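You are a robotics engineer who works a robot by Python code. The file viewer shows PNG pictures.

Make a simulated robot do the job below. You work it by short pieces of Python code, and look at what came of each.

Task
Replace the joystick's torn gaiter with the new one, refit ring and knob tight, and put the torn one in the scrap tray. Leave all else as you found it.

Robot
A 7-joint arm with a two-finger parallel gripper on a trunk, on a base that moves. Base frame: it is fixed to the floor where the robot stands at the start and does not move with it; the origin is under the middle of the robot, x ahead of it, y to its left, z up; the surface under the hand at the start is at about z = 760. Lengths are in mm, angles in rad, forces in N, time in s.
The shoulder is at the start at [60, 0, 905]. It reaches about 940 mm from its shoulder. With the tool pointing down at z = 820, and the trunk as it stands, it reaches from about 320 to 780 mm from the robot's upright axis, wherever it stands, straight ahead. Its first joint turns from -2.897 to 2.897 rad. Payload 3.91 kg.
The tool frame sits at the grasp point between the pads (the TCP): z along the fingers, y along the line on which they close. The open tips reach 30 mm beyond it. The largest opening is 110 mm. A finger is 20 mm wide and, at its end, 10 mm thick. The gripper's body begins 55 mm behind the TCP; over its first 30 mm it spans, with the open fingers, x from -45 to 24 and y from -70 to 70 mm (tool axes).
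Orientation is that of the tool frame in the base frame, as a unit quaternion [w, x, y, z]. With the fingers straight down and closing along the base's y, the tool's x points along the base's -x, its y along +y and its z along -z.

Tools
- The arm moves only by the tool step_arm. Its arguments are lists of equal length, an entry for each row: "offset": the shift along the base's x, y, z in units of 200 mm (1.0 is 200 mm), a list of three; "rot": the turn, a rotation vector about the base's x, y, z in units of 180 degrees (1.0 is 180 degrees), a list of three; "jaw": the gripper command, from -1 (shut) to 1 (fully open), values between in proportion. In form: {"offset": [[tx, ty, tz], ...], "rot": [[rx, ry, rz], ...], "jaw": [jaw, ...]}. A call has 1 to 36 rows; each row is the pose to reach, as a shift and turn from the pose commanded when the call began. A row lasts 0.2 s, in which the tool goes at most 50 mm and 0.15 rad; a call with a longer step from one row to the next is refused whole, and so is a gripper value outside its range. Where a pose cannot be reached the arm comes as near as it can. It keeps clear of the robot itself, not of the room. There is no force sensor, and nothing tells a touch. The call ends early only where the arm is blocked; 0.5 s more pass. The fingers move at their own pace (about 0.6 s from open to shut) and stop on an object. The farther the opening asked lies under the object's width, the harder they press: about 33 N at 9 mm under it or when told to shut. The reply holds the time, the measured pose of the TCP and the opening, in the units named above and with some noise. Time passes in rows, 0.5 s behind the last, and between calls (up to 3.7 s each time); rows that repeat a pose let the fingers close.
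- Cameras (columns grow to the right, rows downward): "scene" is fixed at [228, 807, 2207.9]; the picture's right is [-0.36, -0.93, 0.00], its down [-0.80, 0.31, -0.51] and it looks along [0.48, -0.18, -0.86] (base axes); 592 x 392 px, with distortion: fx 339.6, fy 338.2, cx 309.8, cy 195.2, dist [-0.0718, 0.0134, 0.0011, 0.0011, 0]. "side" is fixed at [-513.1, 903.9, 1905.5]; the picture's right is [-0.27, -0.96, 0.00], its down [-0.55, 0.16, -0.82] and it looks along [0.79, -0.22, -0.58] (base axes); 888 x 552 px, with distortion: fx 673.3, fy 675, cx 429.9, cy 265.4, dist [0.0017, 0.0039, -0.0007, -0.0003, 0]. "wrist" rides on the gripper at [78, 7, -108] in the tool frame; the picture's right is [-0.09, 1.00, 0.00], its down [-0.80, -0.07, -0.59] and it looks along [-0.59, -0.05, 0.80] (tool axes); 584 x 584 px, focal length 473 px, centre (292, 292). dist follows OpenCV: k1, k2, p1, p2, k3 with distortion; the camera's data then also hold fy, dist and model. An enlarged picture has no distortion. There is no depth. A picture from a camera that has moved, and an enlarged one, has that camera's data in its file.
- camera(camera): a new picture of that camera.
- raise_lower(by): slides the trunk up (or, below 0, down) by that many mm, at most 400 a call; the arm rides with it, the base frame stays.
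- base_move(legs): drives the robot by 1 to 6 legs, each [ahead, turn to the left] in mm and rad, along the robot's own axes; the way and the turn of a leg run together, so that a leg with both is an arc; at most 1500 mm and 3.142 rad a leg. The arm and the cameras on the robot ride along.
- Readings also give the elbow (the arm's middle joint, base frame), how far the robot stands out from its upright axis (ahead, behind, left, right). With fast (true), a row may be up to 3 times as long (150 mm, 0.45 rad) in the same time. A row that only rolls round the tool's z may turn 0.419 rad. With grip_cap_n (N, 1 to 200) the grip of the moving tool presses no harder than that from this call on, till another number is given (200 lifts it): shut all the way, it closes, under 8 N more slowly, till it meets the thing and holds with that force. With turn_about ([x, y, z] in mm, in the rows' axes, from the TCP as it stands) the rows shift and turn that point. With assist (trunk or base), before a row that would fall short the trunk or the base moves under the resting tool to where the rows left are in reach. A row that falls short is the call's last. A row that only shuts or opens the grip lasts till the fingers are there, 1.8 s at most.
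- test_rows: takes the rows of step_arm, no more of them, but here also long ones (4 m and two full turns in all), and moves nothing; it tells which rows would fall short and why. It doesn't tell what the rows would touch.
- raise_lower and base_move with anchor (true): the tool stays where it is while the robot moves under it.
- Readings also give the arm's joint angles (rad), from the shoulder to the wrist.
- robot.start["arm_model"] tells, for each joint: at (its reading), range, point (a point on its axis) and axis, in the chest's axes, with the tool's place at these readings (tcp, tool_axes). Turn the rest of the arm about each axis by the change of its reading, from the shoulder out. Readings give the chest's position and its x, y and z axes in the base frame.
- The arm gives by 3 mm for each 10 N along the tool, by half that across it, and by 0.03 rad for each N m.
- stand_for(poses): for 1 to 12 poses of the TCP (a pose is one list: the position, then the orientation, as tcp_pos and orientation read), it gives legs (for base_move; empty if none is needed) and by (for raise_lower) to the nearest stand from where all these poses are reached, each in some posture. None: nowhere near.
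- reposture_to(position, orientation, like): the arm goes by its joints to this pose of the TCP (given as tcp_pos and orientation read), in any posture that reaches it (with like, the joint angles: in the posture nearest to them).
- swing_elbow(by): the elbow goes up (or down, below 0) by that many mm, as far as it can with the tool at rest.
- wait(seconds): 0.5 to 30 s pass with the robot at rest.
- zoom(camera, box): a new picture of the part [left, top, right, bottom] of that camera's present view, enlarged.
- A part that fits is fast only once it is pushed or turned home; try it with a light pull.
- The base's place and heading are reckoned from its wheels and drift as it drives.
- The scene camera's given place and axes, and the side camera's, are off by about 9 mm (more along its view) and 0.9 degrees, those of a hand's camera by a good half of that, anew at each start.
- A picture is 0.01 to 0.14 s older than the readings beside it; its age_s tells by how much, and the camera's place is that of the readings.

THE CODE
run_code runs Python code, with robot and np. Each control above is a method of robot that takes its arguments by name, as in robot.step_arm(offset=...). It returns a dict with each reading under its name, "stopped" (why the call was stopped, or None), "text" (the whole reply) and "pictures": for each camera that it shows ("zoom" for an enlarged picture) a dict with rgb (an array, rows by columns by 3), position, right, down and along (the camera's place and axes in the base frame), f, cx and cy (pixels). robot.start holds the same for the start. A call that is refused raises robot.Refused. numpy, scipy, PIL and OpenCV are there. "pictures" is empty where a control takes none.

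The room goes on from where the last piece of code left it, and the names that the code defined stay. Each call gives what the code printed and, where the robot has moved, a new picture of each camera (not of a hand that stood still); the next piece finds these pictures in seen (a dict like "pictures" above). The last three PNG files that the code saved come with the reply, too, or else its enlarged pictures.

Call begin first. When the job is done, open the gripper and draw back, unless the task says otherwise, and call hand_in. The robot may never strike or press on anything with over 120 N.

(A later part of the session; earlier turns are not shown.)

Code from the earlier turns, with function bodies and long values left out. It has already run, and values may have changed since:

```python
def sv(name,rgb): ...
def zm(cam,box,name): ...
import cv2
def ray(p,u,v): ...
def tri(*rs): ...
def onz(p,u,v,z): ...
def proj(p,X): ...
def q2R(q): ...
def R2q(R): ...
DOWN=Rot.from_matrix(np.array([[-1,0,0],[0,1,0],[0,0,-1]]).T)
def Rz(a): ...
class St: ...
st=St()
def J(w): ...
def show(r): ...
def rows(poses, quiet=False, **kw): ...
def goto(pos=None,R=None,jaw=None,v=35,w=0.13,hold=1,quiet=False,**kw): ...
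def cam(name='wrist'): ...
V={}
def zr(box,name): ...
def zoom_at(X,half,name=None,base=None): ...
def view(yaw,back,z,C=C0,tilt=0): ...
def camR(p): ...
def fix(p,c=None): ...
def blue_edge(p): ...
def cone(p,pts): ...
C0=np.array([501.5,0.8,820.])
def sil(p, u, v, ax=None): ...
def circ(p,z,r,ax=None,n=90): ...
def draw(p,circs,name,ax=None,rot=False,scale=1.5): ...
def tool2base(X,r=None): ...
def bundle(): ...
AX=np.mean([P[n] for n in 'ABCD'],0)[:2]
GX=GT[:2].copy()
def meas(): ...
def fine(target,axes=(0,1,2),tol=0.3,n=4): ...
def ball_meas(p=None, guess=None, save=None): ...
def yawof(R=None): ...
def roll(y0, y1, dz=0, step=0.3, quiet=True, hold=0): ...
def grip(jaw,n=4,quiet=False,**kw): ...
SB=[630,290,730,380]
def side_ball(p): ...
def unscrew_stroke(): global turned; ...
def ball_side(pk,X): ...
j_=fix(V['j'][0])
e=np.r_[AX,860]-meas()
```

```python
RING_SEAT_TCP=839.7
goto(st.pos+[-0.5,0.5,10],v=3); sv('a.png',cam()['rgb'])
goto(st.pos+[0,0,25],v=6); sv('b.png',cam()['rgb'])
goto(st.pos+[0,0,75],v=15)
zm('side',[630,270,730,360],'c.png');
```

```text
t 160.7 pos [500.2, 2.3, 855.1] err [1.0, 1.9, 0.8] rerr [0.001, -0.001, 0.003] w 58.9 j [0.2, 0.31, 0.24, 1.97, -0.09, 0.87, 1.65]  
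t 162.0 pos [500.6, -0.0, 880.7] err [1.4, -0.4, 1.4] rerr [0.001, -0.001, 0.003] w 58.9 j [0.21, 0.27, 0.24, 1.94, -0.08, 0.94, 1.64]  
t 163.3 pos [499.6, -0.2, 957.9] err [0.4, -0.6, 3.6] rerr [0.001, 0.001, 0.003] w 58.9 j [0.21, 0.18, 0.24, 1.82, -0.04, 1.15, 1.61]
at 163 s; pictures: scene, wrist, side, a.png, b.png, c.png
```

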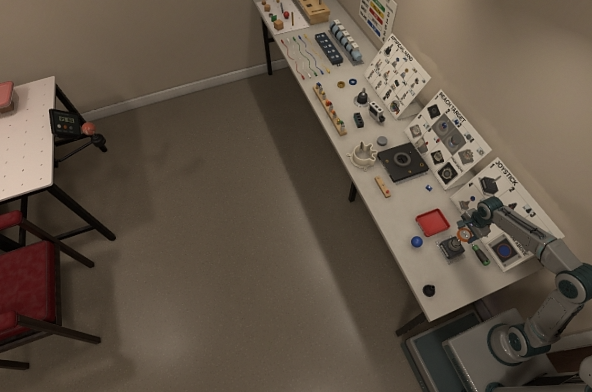

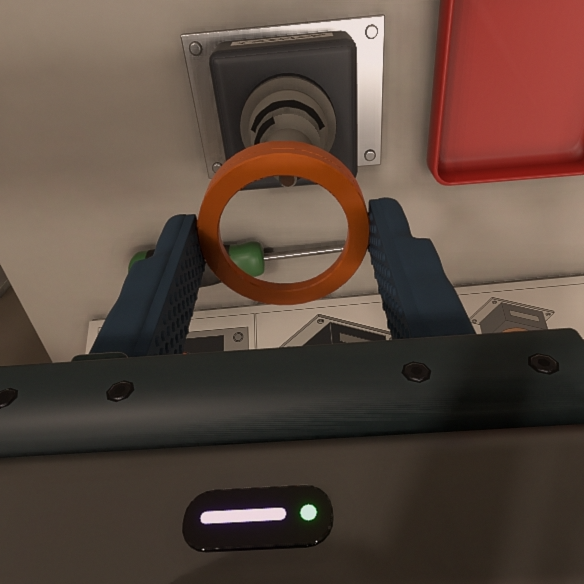

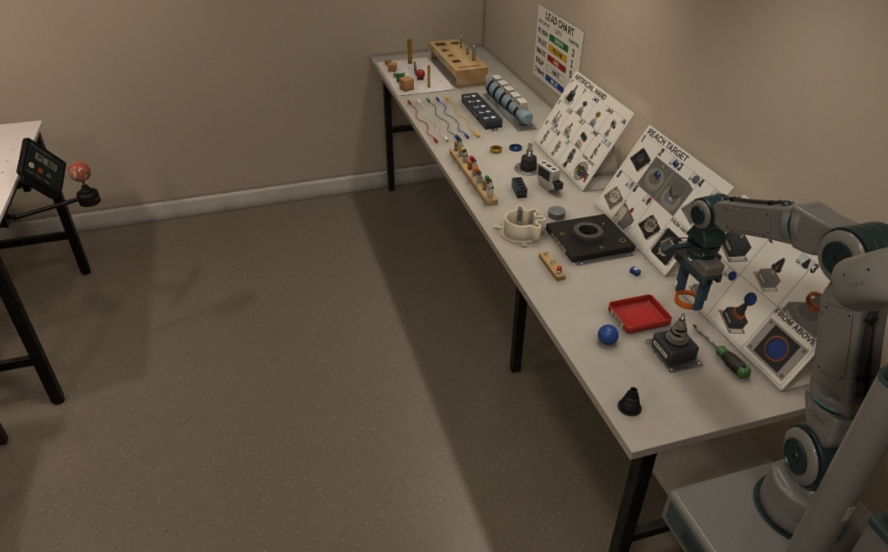

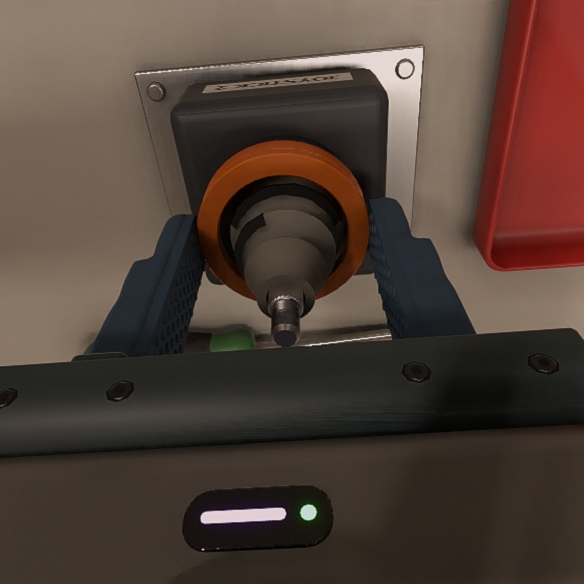

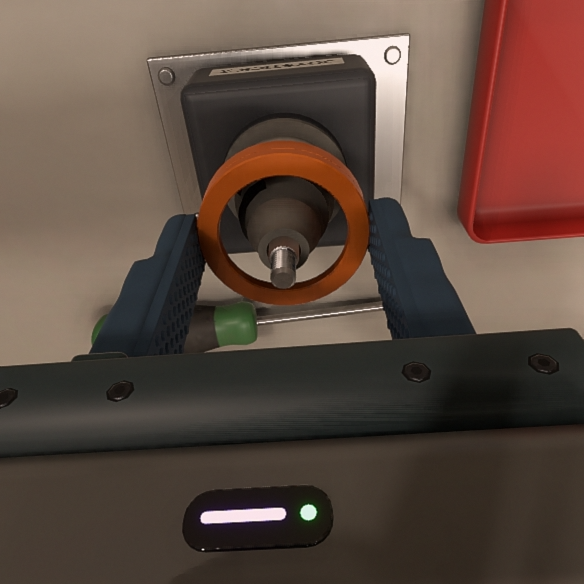

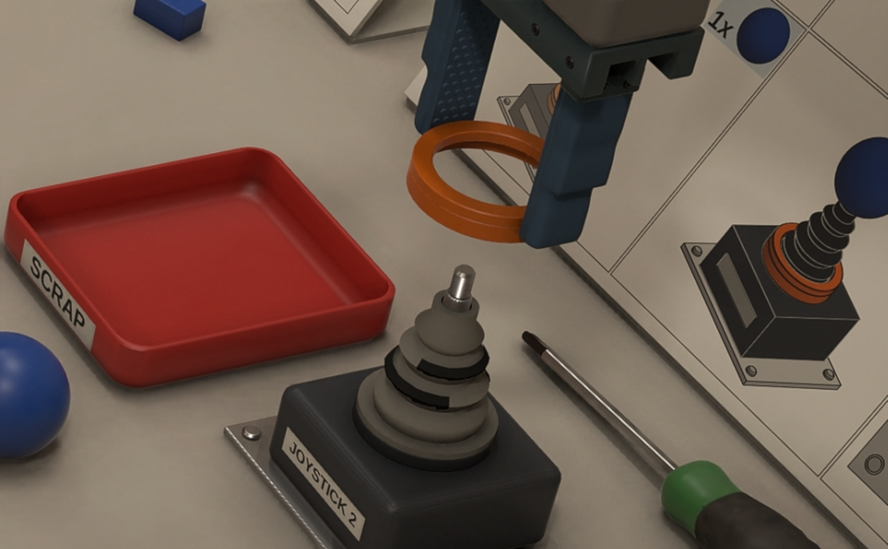

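```python
ring_ref_img=cam()
def touch_down(zmin,step=1.2,lag=4.0,quiet=True):
    log=[]
    while st.pos[2]-step>=zmin:
        goto(st.pos-[0,0,step],hold=1,quiet=True); log.append((round(st.pos[2],1),meas()[2]))
        if meas()[2]-st.pos[2]>lag: print('touch',log); return True
    print('no touch',log); return False
goto([478,135,950],v=25)
goto([478,135,800],v=20,hold=2)
if touch_down(786):
    goto(st.pos+[0,0,2.0],hold=1); RING_TBL=meas().copy()
    grip(J(66),n=2); grip(J(80),n=2)
    goto(st.pos+[0,0,90],v=20)
```

```text
t 165.0 pos [479.4, 135.4, 950.8] err [1.4, 0.4, 0.8] rerr [0.001, -0.001, 0.003] w 58.9 j [-0.02, 0.2, 0.33, 1.83, -0.07, 1.13, 1.94]  
t 167.2 pos [478.5, 134.1, 801.0] err [0.5, -0.9, 1.0] rerr [-0.001, 0.001, 0.003] w 58.9 j [-0.04, 0.4, 0.32, 2.02, -0.18, 0.74, 2.04]  
touch [(np.float64(798.8), np.float64(800.9)), (np.float64(797.6), np.float64(799.6)), (np.float64(796.4), np.float64(797.8)), (np.float64(795.2), np.float64(796.7)), (np.float64(794.0), np.float64(795.7)), (np.float64(792.8), np.float64(795.3)), (np.float64(791.6), np.float64(795.3)), (np.float64(790.4), np.float64(795.3))]
t 171.7 pos [479.8, 134.7, 795.3] err [1.8, -0.3, 2.9] rerr [0.001, -0.001, 0.003] w 58.9 j [-0.05, 0.42, 0.31, 2.03, -0.19, 0.72, 2.05]  
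t 172.5 pos [478.9, 135.3, 794.6] err [0.9, 0.3, 2.2] rerr [0.001, -0.001, 0.003] w 65.7 j [-0.05, 0.42, 0.31, 2.03, -0.19, 0.72, 2.05]  
t 173.3 pos [478.9, 135.4, 794.5] err [0.9, 0.4, 2.1] rerr [0.001, -0.001, 0.003] w 79.9 j [-0.05, 0.42, 0.31, 2.03, -0.19, 0.72, 2.05]  
t 174.7 pos [478.2, 135.8, 882.9] err [0.2, 0.8, 0.5] rerr [0.001, -0.001, 0.003] w 79.9 j [-0.03, 0.27, 0.33, 1.94, -0.1, 0.95, 1.98]
at 175 s; pictures: scene, wrist, side
```

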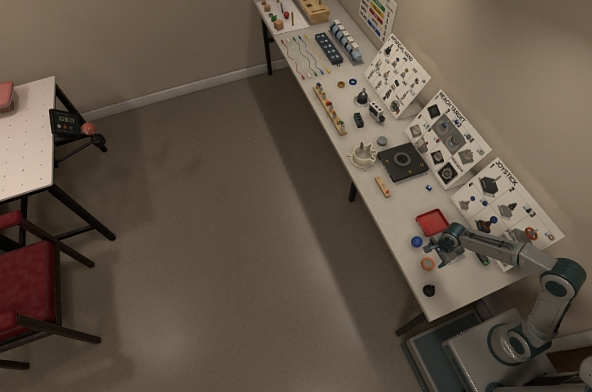

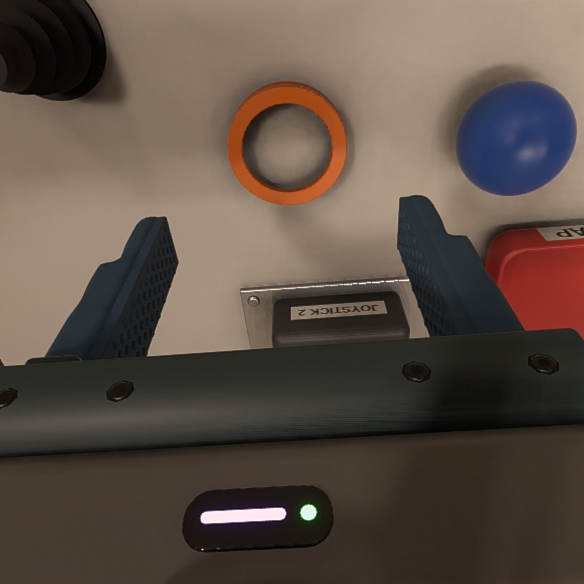

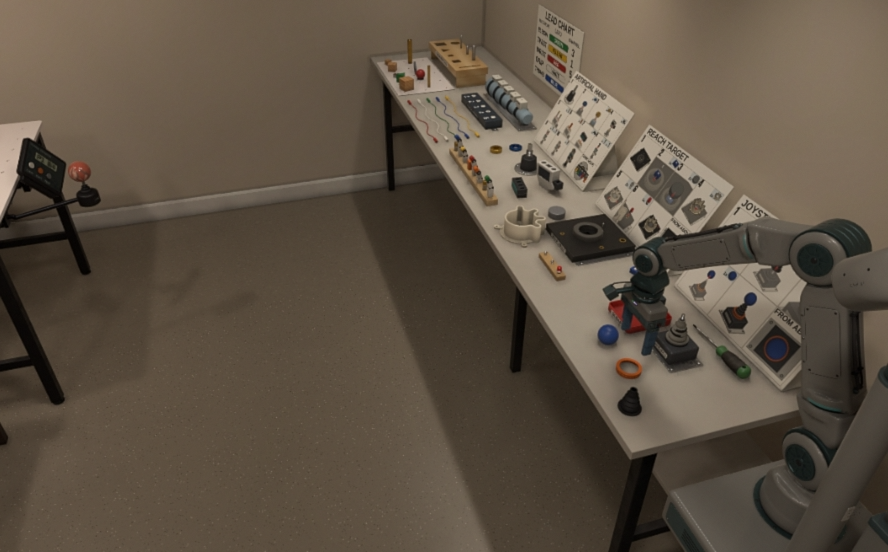

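```python
RING_IMG=(cam(),st.last)
goto([490,130,930],jaw=1)
view(-np.pi/2,125,890,C=C0,tilt=0.85); V['k']=(zoom_at(np.r_[AX,840],135),st.last)
k_=fix(V['k'][0])
draw(k_,[(806.5,26),(811.5,26.3),(814.5,26.3),(867.5,8.4),(860.5,8.4),(884,3.5)],'a.png',rot=True)
goto([510,110,960],Rz(-np.pi/2)*DOWN)
ref_gait=zm('side',SB,'b.png')
goto(np.r_[AX,950]-[1,0,1],jaw=J(45),v=25)
goto(np.r_[AX,910]-[1,0,1],v=15,hold=2)
e=np.r_[AX,910]-meas(); 
goto(np.r_[AX,891]-[1,0,1]+0.7*e,v=8,hold=2)
```

```text
t 175.7 pos [490.9, 132.6, 930.2] err [0.9, 2.6, 0.2] rerr [0.001, -0.001, 0.003] w 109.5 j [-0.02, 0.24, 0.32, 1.83, -0.09, 1.09, 1.94]  
t 177.7 pos [502.2, 126.6, 891.6] err [0.7, 0.8, 1.6] rerr [-0.003, -0.003, -0.003] w 109.5 j [-0.4, 0.54, 0.22, 1.71, -0.77, 1.54, 2.48]  
t 179.8 pos [510.4, 109.8, 962.7] err [0.4, -0.2, 2.7] rerr [-0.001, 0.004, 0.003] w 109.5 j [0.02, 0.25, 0.31, 1.72, -0.08, 1.18, 1.88]  
t 181.1 pos [502.3, -0.6, 951.0] err [2.4, -1.3, 2.0] rerr [0.001, 0.001, -0.0] w 45.0 j [0.19, 0.2, 0.22, 1.82, -0.04, 1.13, 1.61]  
t 182.3 pos [502.0, 0.5, 909.5] err [2.1, -0.2, 0.5] rerr [-0.001, 0.001, -0.0] w 45.0 j [0.24, 0.24, 0.27, 1.89, -0.08, 1.03, 1.64]  
t 183.3 pos [501.7, 0.2, 890.7] err [2.6, -0.6, 0.4] rerr [-0.001, 0.004, -0.0] w 45.0 j [0.23, 0.26, 0.27, 1.92, -0.08, 0.98, 1.65]
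at 183 s; pictures: scene, wrist, side, a.png, b.png
```

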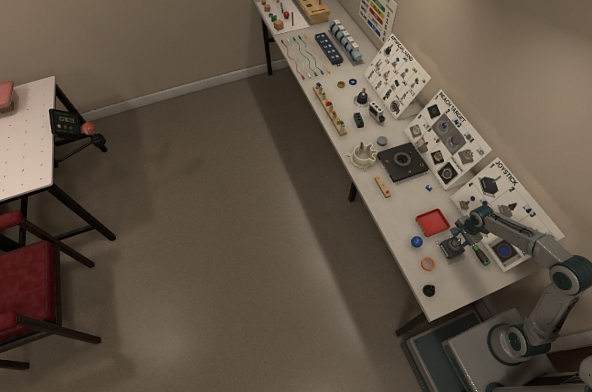

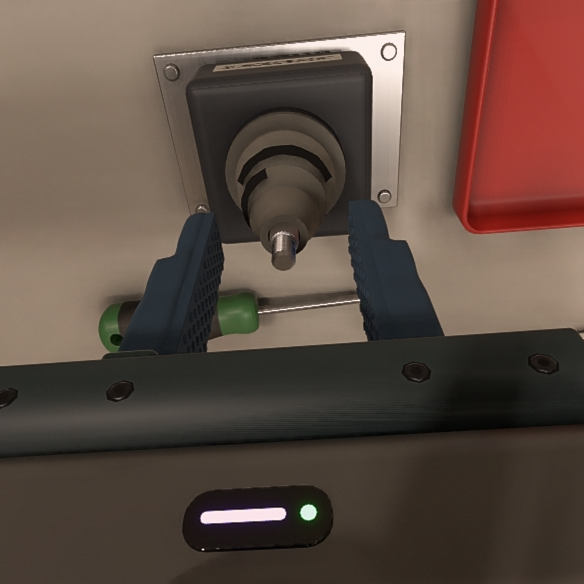

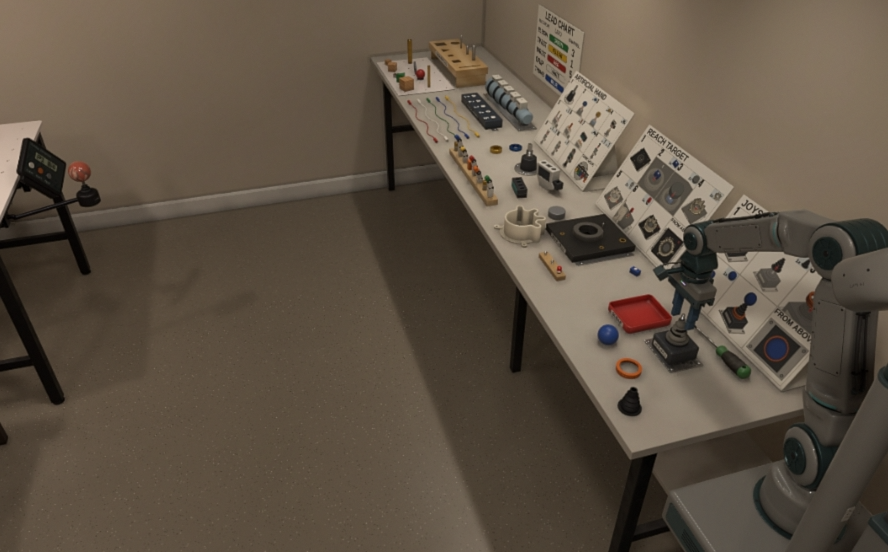

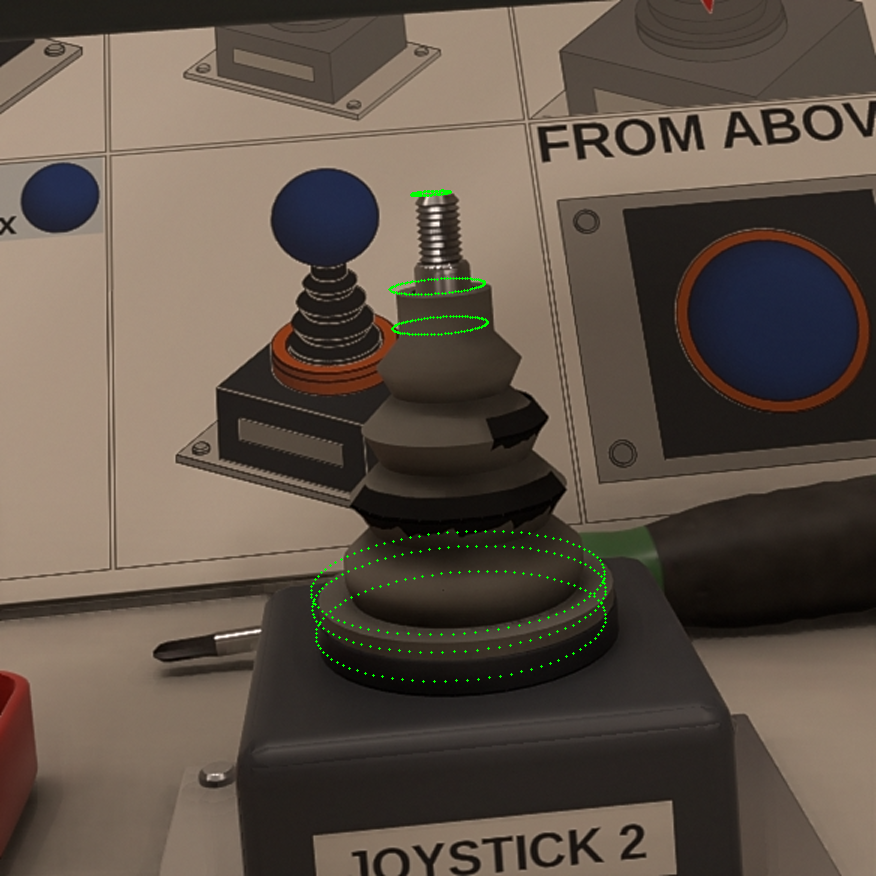

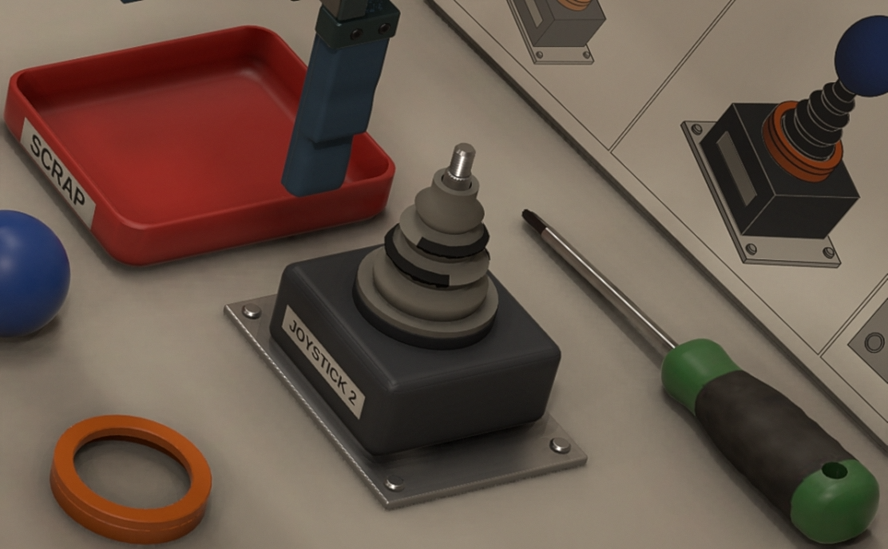

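```python
goto(st.pos+[-1.2,0,-0.5],jaw=J(26),hold=2)
grip(-1,n=2); OLD_GRIP=meas().copy()
old_in=zoom_at(tool2base([0,0,25]),80,'a.png')
for i in range(3): goto(st.pos+[0,0,2],hold=1)
zm('side',SB,'b.png');
```

```text
t 184.0 pos [498.5, 1.6, 892.0] err [0.6, 0.8, 2.1] rerr [-0.001, 0.004, -0.0] w 26.0 j [0.23, 0.26, 0.27, 1.92, -0.08, 0.97, 1.65]  
t 184.8 pos [501.0, 1.1, 890.6] err [3.1, 0.3, 0.8] rerr [-0.001, -0.001, -0.0] w 15.9 j [0.23, 0.26, 0.27, 1.92, -0.08, 0.97, 1.65]  
t 185.4 pos [500.1, 0.7, 891.8] err [2.2, -0.1, -0.1] rerr [-0.001, 0.001, -0.0] w 15.9 j [0.23, 0.26, 0.27, 1.92, -0.08, 0.97, 1.65]  
t 185.9 pos [500.2, 1.3, 893.1] err [2.3, 0.5, -0.8] rerr [0.0, -0.0, -0.0] w 15.9 j [0.23, 0.25, 0.27, 1.92, -0.08, 0.98, 1.65]  
t 186.6 pos [500.8, 1.2, 894.9] err [2.9, 0.4, -1.0] rerr [0.001, 0.001, -0.0] w 15.9 j [0.23, 0.25, 0.27, 1.92, -0.08, 0.98, 1.65]
at 187 s; pictures: scene, wrist, side, a.png, b.png
```

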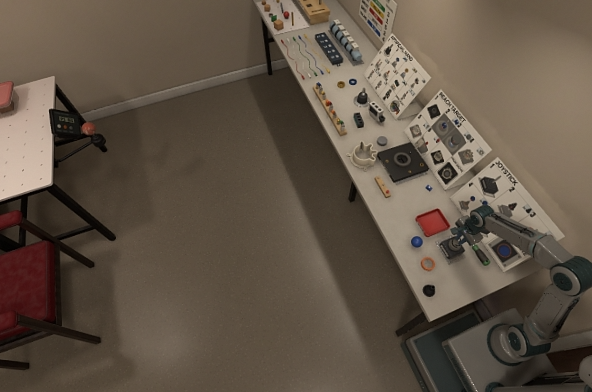

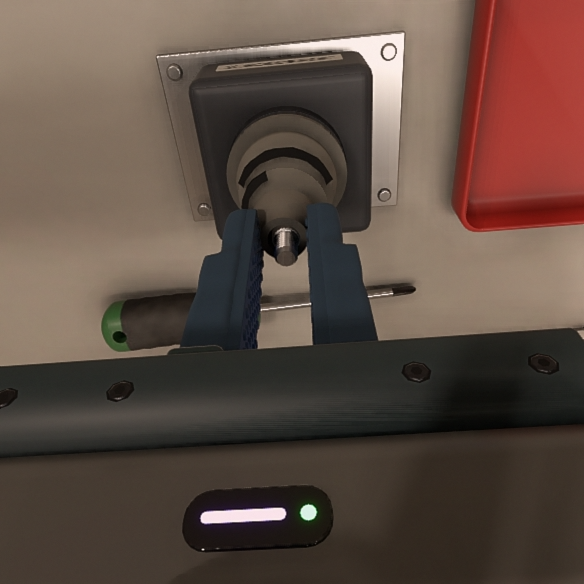

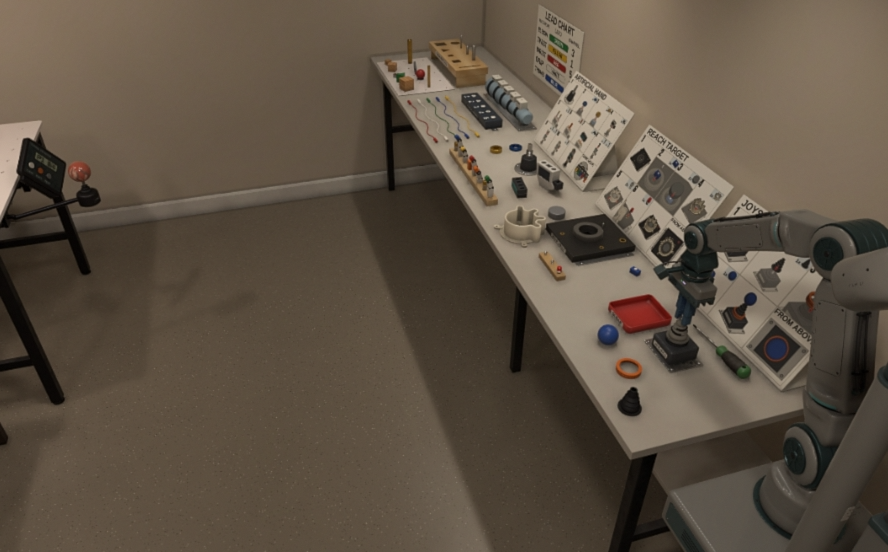

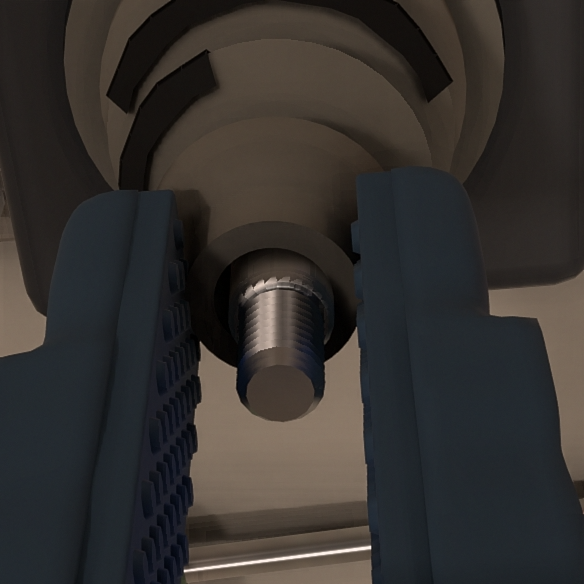

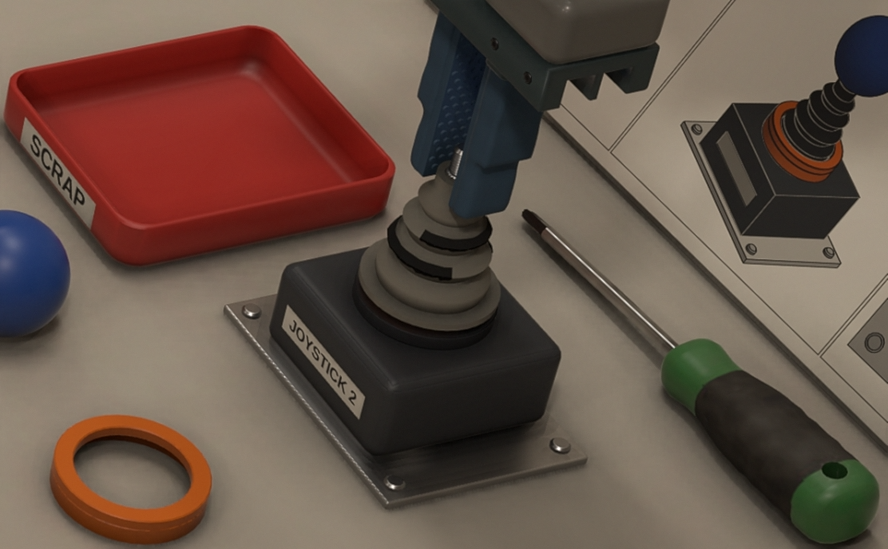

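```python
goto(st.pos+[1.5,0,0],hold=0,quiet=True)
goto(st.pos+[0,0,18],v=3)
goto(st.pos+[0,0,80],v=10)
old_free=cam(); sv('a.png',old_free['rgb'])
g=fix(V['g'][0]); 
goto([640,10,990],v=25)
pt=cam(); 
```

```text
t 188.5 pos [501.0, 0.8, 914.7] err [1.6, -0.0, 0.9] rerr [-0.001, 0.004, -0.0] w 15.9 j [0.23, 0.23, 0.27, 1.88, -0.07, 1.04, 1.64]  
t 190.6 pos [501.4, 0.7, 996.6] err [2.0, -0.1, 2.8] rerr [-0.001, 0.004, -0.0] w 15.9 j [0.23, 0.16, 0.26, 1.73, -0.04, 1.26, 1.62]  
t 192.3 pos [641.3, 9.3, 992.4] err [1.3, -0.7, 2.4] rerr [-0.001, 0.001, -0.0] w 15.9 j [0.12, 0.55, 0.24, 1.17, -0.13, 1.43, 1.67]
at 192 s; pictures: scene, wrist, side, a.png
```

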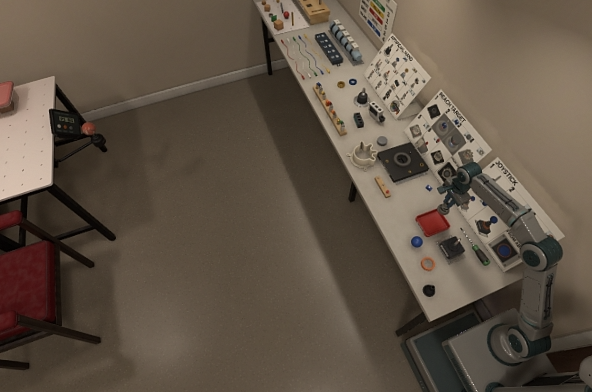

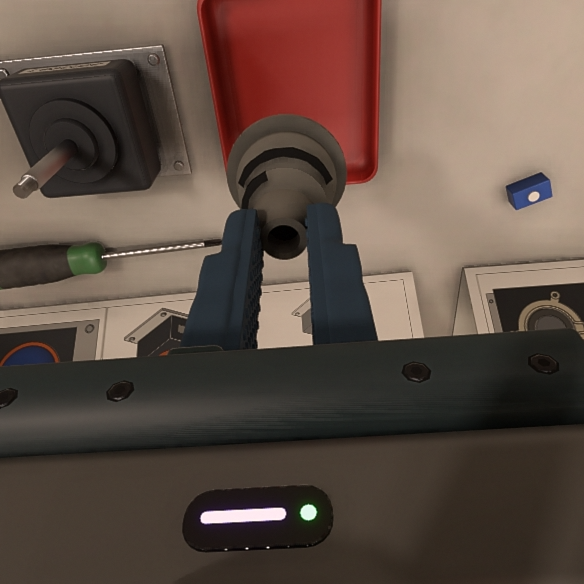

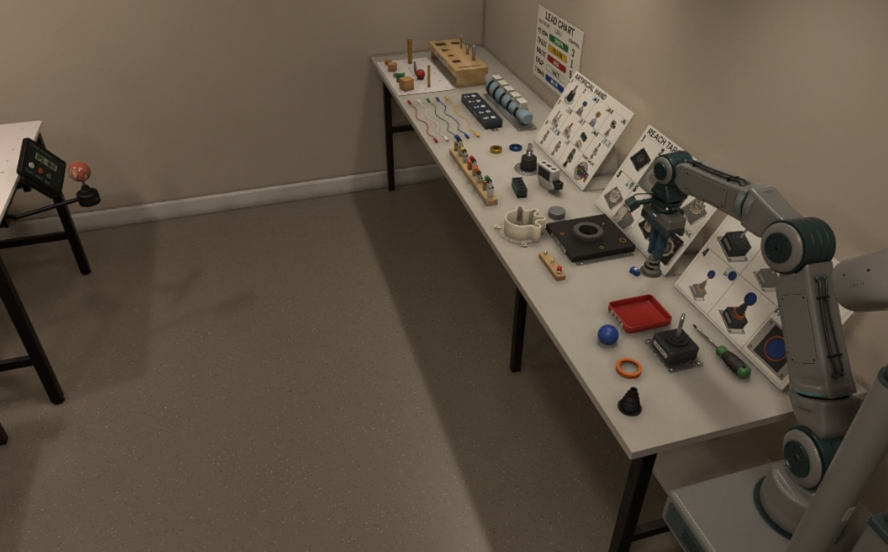

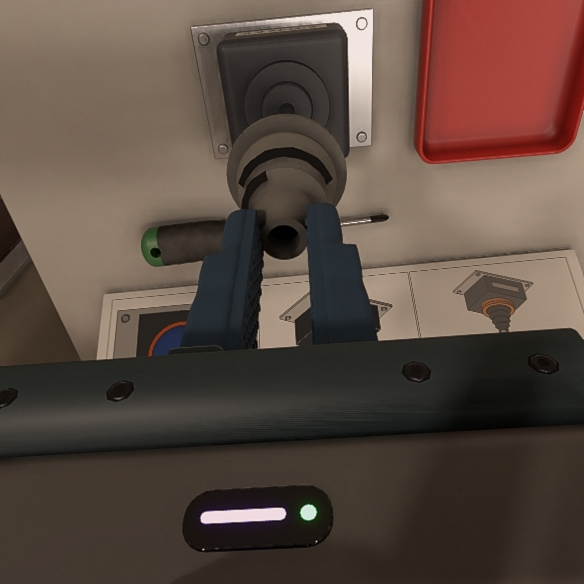

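```python
s0=fix(V['s0'][0]); q=fix(pt)
pts=[onz(s0,u,v,781) for u,v in((302,259),(428,251),(425,341),(305,346))]
print(np.array(pts)); print(onz(q,378,180,781),onz(q,222,150,781),onz(q,198,5,781),onz(q,381,5,781))
TC=np.mean(pts,0); print(TC)
goto([TC[0],TC[1],900],v=25)
goto([TC[0],TC[1],851],v=12,hold=2)
sv('a.png',cam()['rgb'])
ok=touch_down(834,step=1.5)
```

```text
[[582.6 -51.6 781. ]
 [583.8  74.1 781. ]
 [704.8  81.2 781. ]
 [700.9 -56.3 781. ]]
[699.9 -53.3 781. ] [589.6 -21.8 781. ] [590.2  66.3 781. ] [698.9  57.3 781. ]
[643.   11.8 781. ]
t 193.5 pos [645.4, 11.2, 900.7] err [2.4, -0.6, 0.7] rerr [-0.001, 0.004, -0.0] w 15.9 j [0.14, 0.61, 0.25, 1.34, -0.15, 1.21, 1.69]  
t 195.1 pos [642.1, 12.8, 852.0] err [-0.9, 1.0, 1.0] rerr [-0.001, 0.004, -0.0] w 15.9 j [0.13, 0.65, 0.23, 1.42, -0.16, 1.09, 1.7]  
touch [(np.float64(849.5), np.float64(850.9)), (np.float64(848.0), np.float64(848.0)), (np.float64(846.5), np.float64(847.4)), (np.float64(845.0), np.float64(846.7)), (np.float64(843.5), np.float64(845.4)), (np.float64(842.0), np.float64(845.2)), (np.float64(840.5), np.float64(845.2))]
at 199 s; pictures: scene, wrist, side, a.png
```

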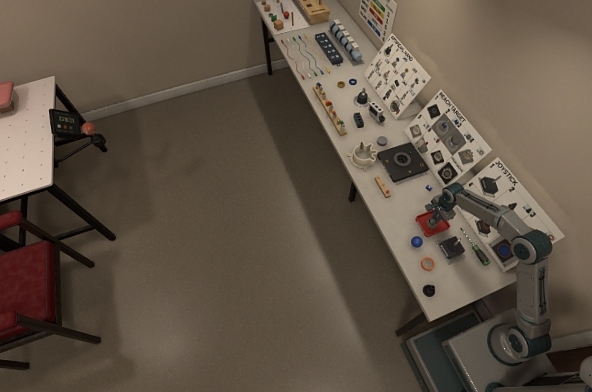

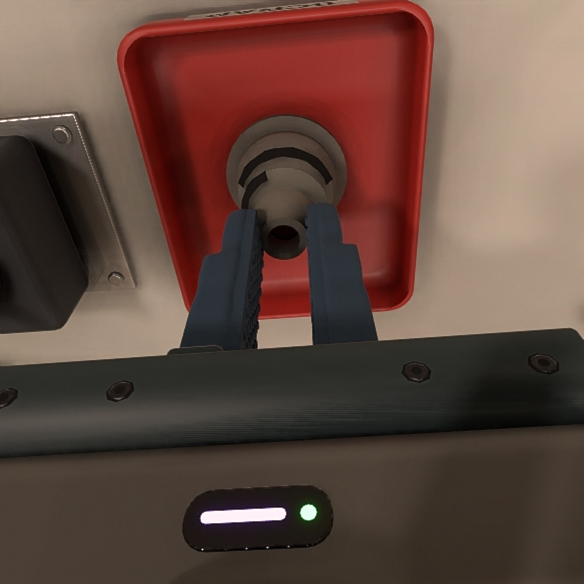

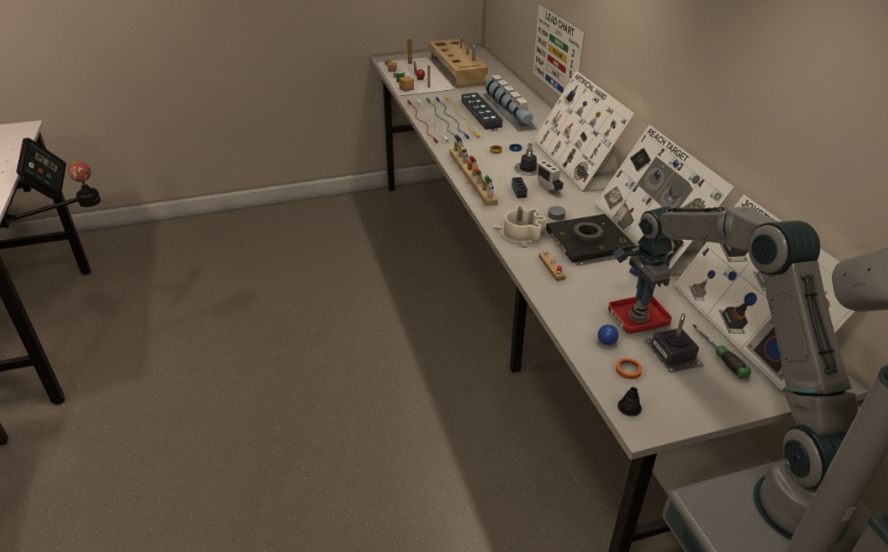

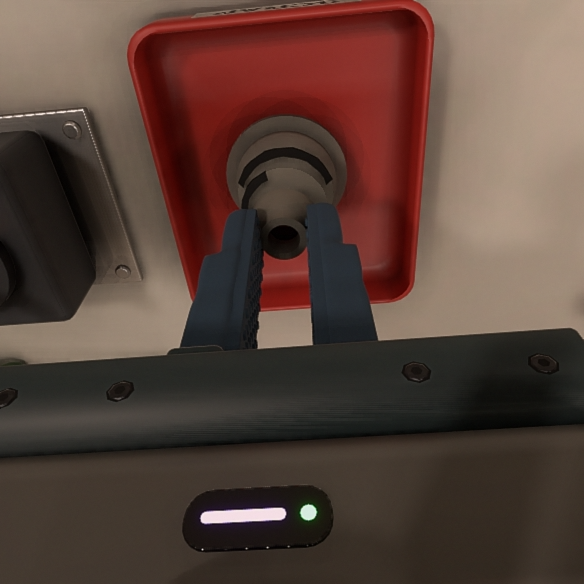

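```python
goto(st.pos+[0,0,2.5],hold=1,quiet=True)
grip(J(24),n=2,quiet=True); grip(J(45),n=2,quiet=True)
goto(st.pos+[0,0,110],v=20); sv('a.png',cam()['rgb'])
goto([520,150,960],v=35,quiet=True)
goto(np.r_[GX,920]-[1.5,0,1],v=30,quiet=True)
goto(np.r_[GX,865]-[1.5,0,1],v=15,hold=2)
pz=zoom_at(np.r_[GX,805],80); q=fix(pz); q['rgb']=np.clip(q['rgb']*2.2,0,255)
draw(q,[(817.5,8.4),(817.5,5.6),(764.5,26.3)],'b.png',ax=GX)
```

```text
t 202.7 pos [645.1, 12.4, 954.5] err [2.1, 0.6, 1.5] rerr [-0.003, 0.003, -0.0] w 44.7 j [0.13, 0.58, 0.25, 1.24, -0.14, 1.35, 1.68]  
t 207.3 pos [374.9, 191.4, 864.6] err [2.5, 0.2, 0.6] rerr [-0.001, 0.004, -0.0] w 44.7 j [-0.2, 0.13, 0.37, 2.18, -0.06, 0.84, 2.18]
at 207 s; pictures: scene, wrist, side, a.png, b.png
```

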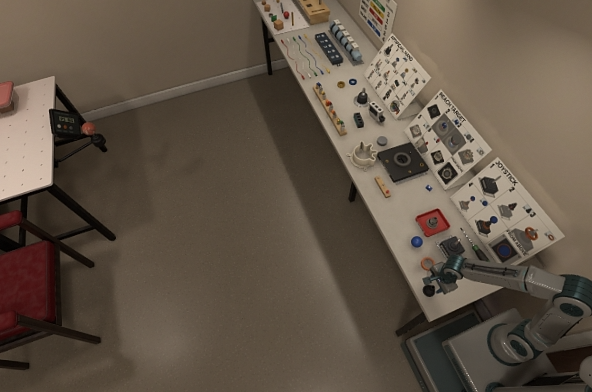

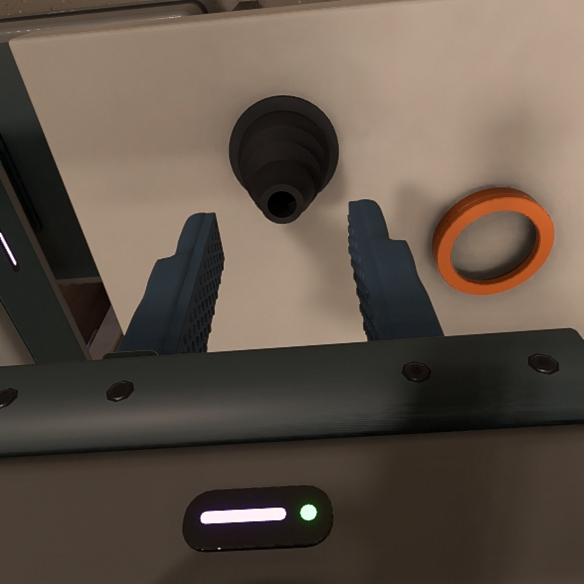

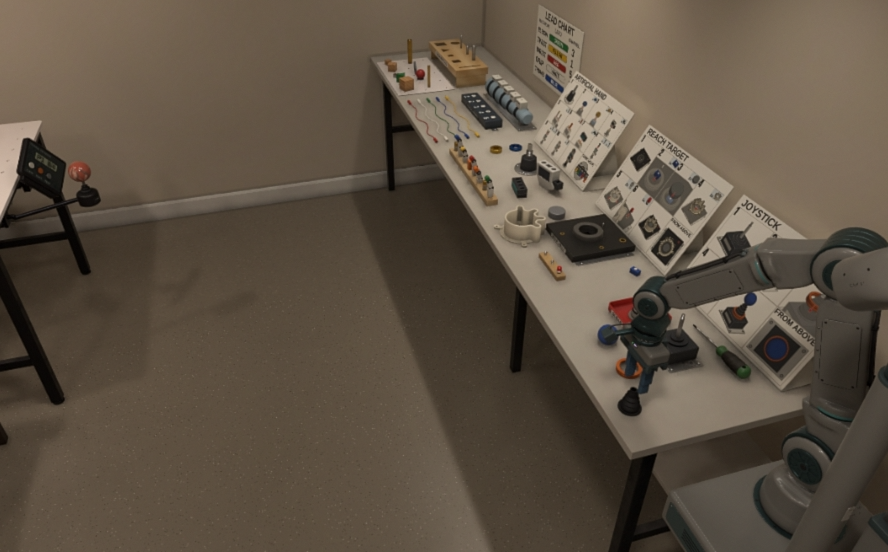

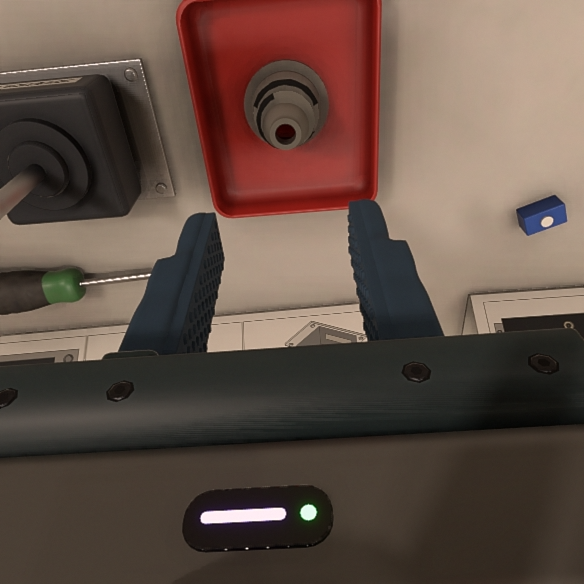

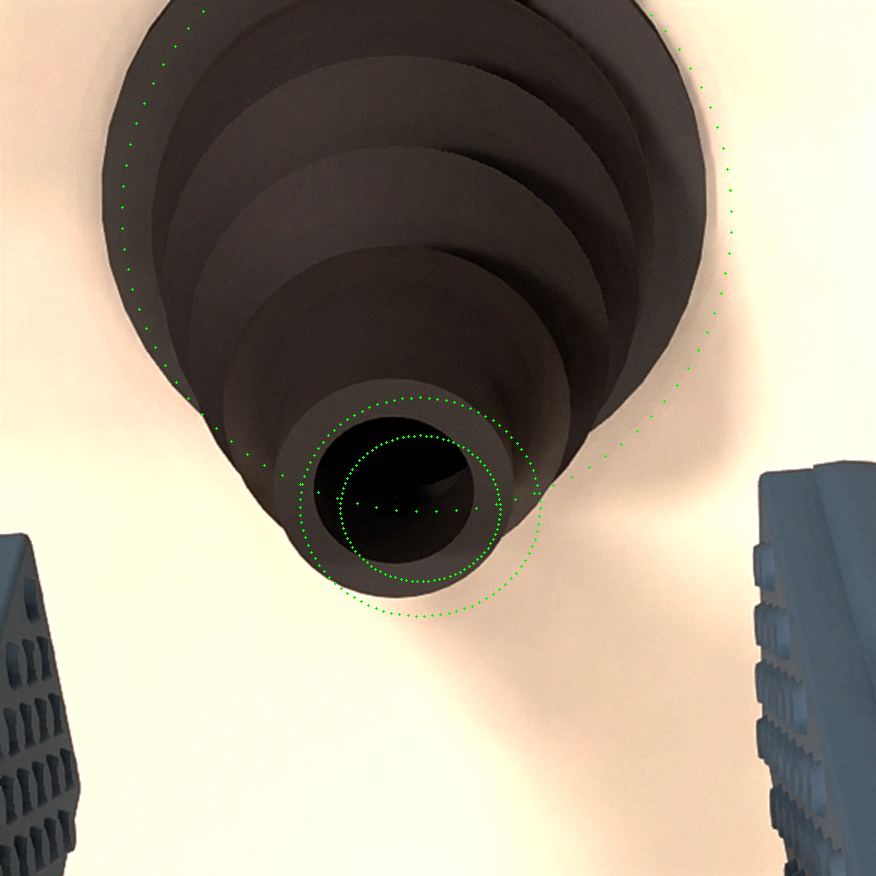

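```python
Gn=onz(q,394/1.5-0.17,489/1.5-0.17,817.5); print(Gn)
off=meas()-st.pos
goto(np.r_[Gn[:2],850]-off*0.8,v=8,hold=2,jaw=J(32))
e=np.r_[Gn[:2],850]-meas()
goto(st.pos+0.6*e+[0,0,-8.7],v=4,hold=2)
zoom_at(tool2base([0,0,25]),80,'a.png');
```

```text
[372.2 192.9 817.5]
t 208.3 pos [372.2, 192.5, 849.6] err [2.0, -0.3, 0.1] rerr [-0.001, 0.004, -0.0] w 31.6 j [-0.21, 0.16, 0.37, 2.21, -0.08, 0.79, 2.2]  
t 209.4 pos [372.0, 193.1, 841.1] err [1.8, 0.1, 0.0] rerr [-0.004, 0.004, -0.0] w 31.6 j [-0.22, 0.17, 0.37, 2.22, -0.09, 0.77, 2.21]
at 209 s; pictures: scene, wrist, side, a.png
```

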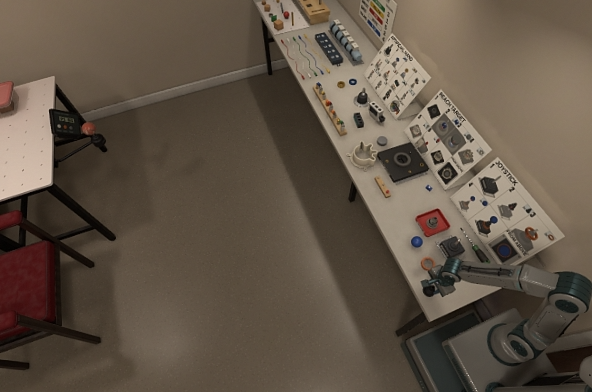

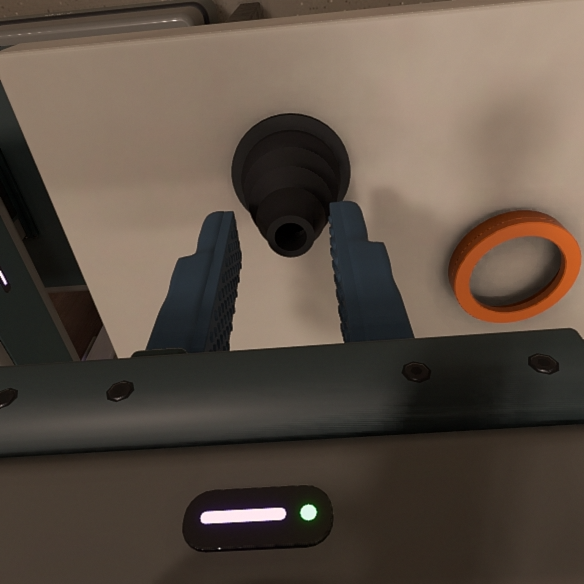

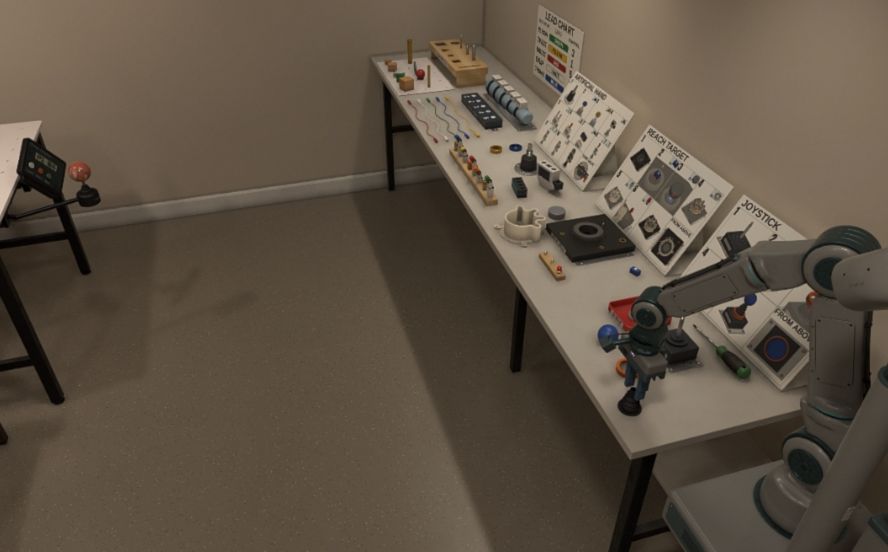

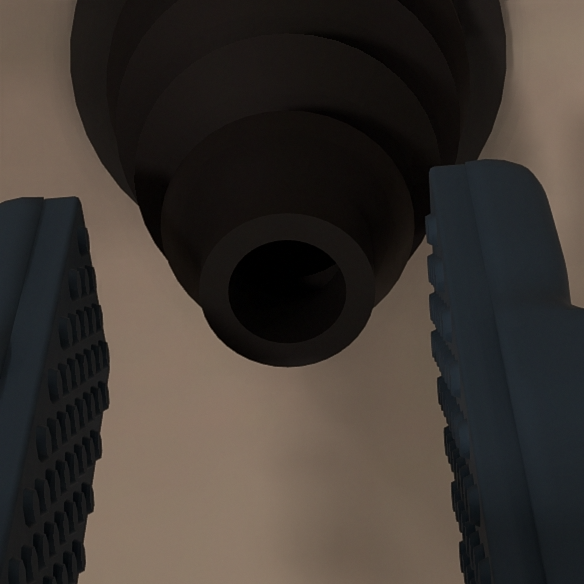

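```python
goto(st.pos+[1.2,0,0],jaw=J(23),hold=2)
grip(-1,n=2)
goto(st.pos+[0,0,20],v=5)
goto(st.pos+[0,0,140],v=25)
pn=cam()
def crop(p,b,s=4,g=1.0): return np.clip(cv2.resize(p['rgb'][b[1]:b[3],b[0]:b[2]],None,fx=s,fy=s,interpolation=cv2.INTER_CUBIC)*g,0,255)
b=[215,100,360,275]
sv('a.png',np.hstack([crop(pt,b,4,1.6),crop(pn,b,4,2.2)]))
```

```text
t 210.1 pos [372.1, 192.9, 843.4] err [0.7, -0.1, 2.3] rerr [-0.004, 0.004, -0.0] w 22.6 j [-0.21, 0.18, 0.37, 2.22, -0.09, 0.77, 2.21]  
t 210.9 pos [372.0, 192.7, 843.2] err [0.6, -0.3, 2.1] rerr [0.004, 0.001, 0.003] w 15.4 j [-0.21, 0.17, 0.37, 2.22, -0.08, 0.76, 2.2]  
t 212.2 pos [373.6, 193.2, 862.0] err [2.2, 0.2, 0.9] rerr [0.004, 0.001, 0.003] w 15.4 j [-0.2, 0.13, 0.37, 2.19, -0.06, 0.82, 2.18]  
t 213.9 pos [371.8, 193.3, 1002.8] err [0.4, 0.3, 1.7] rerr [-0.001, 0.001, -0.0] w 15.4 j [-0.18, -0.04, 0.36, 1.94, 0.02, 1.24, 2.11]
at 214 s; pictures: scene, wrist, side, a.png
```

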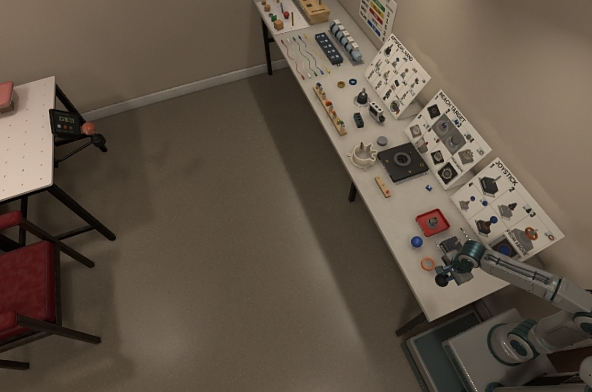

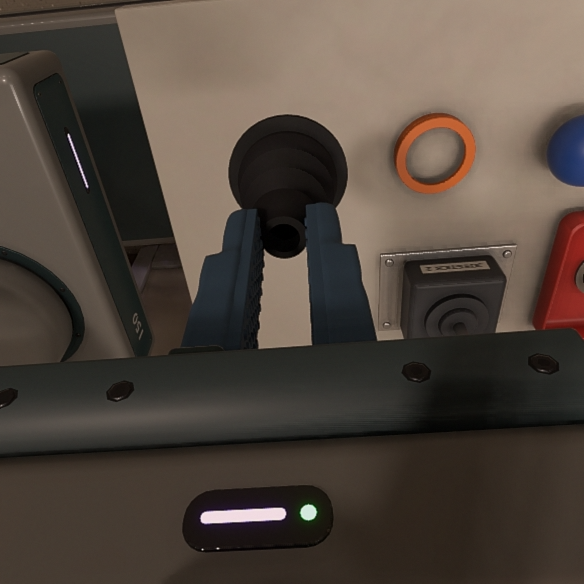

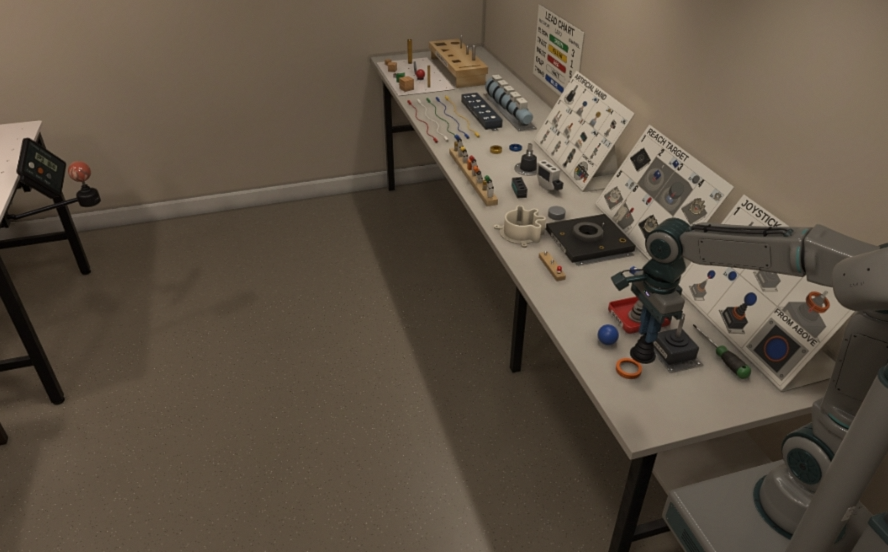

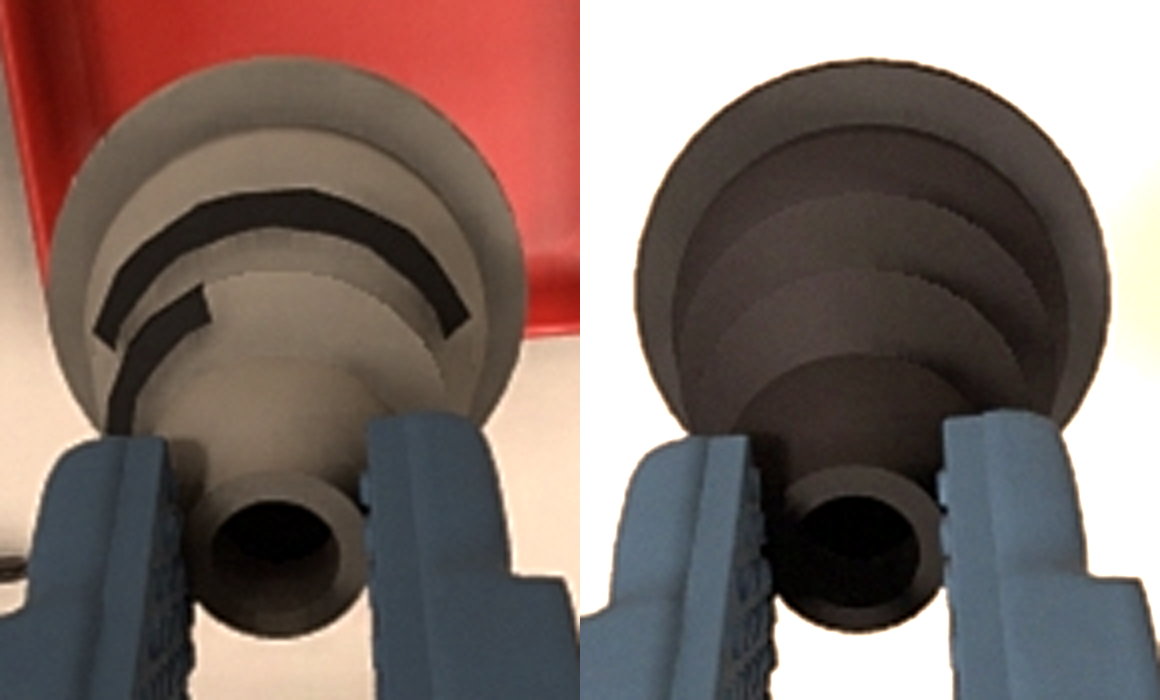

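```python
TG=np.array([500.5,0.8])
goto(np.r_[TG-[1.5,0],1000],v=25,hold=2)
goto(np.r_[TG-[1.5,0],975],v=10,hold=2)
sv('a.png',cam()['rgb'])
zm('side',[630,270,730,360],'b.png')
if np.abs(meas()[:2]-TG).max()<3:
    goto(np.r_[TG-[1.5,0],950],v=5,hold=2)
    goto(np.r_[TG-[1.5,0],922],v=4,hold=2)
    pz=zoom_at(tool2base([0,0,25]),60); sv('c.png',np.clip(pz['rgb']*2.0,0,255))
```

```text
t 216.3 pos [500.9, 2.1, 1001.7] err [1.9, 1.3, 1.7] rerr [-0.001, 0.004, -0.0] w 15.4 j [0.08, 0.16, 0.09, 1.72, -0.02, 1.27, 1.59]  
t 217.4 pos [500.2, 0.8, 976.1] err [1.2, 0.0, 1.1] rerr [-0.001, 0.001, -0.0] w 15.4 j [0.08, 0.17, 0.09, 1.78, -0.02, 1.2, 1.59]  
t 218.9 pos [502.0, 0.8, 952.7] err [3.0, 0.0, 2.7] rerr [-0.001, 0.001, -0.0] w 15.4 j [0.14, 0.19, 0.16, 1.82, -0.03, 1.13, 1.6]  
t 220.8 pos [499.7, 0.2, 922.2] err [0.7, -0.6, 0.2] rerr [-0.001, 0.004, -0.0] w 15.4 j [0.13, 0.22, 0.15, 1.87, -0.04, 1.06, 1.61]
at 221 s; pictures: scene, wrist, side, a.png, b.png, c.png
```

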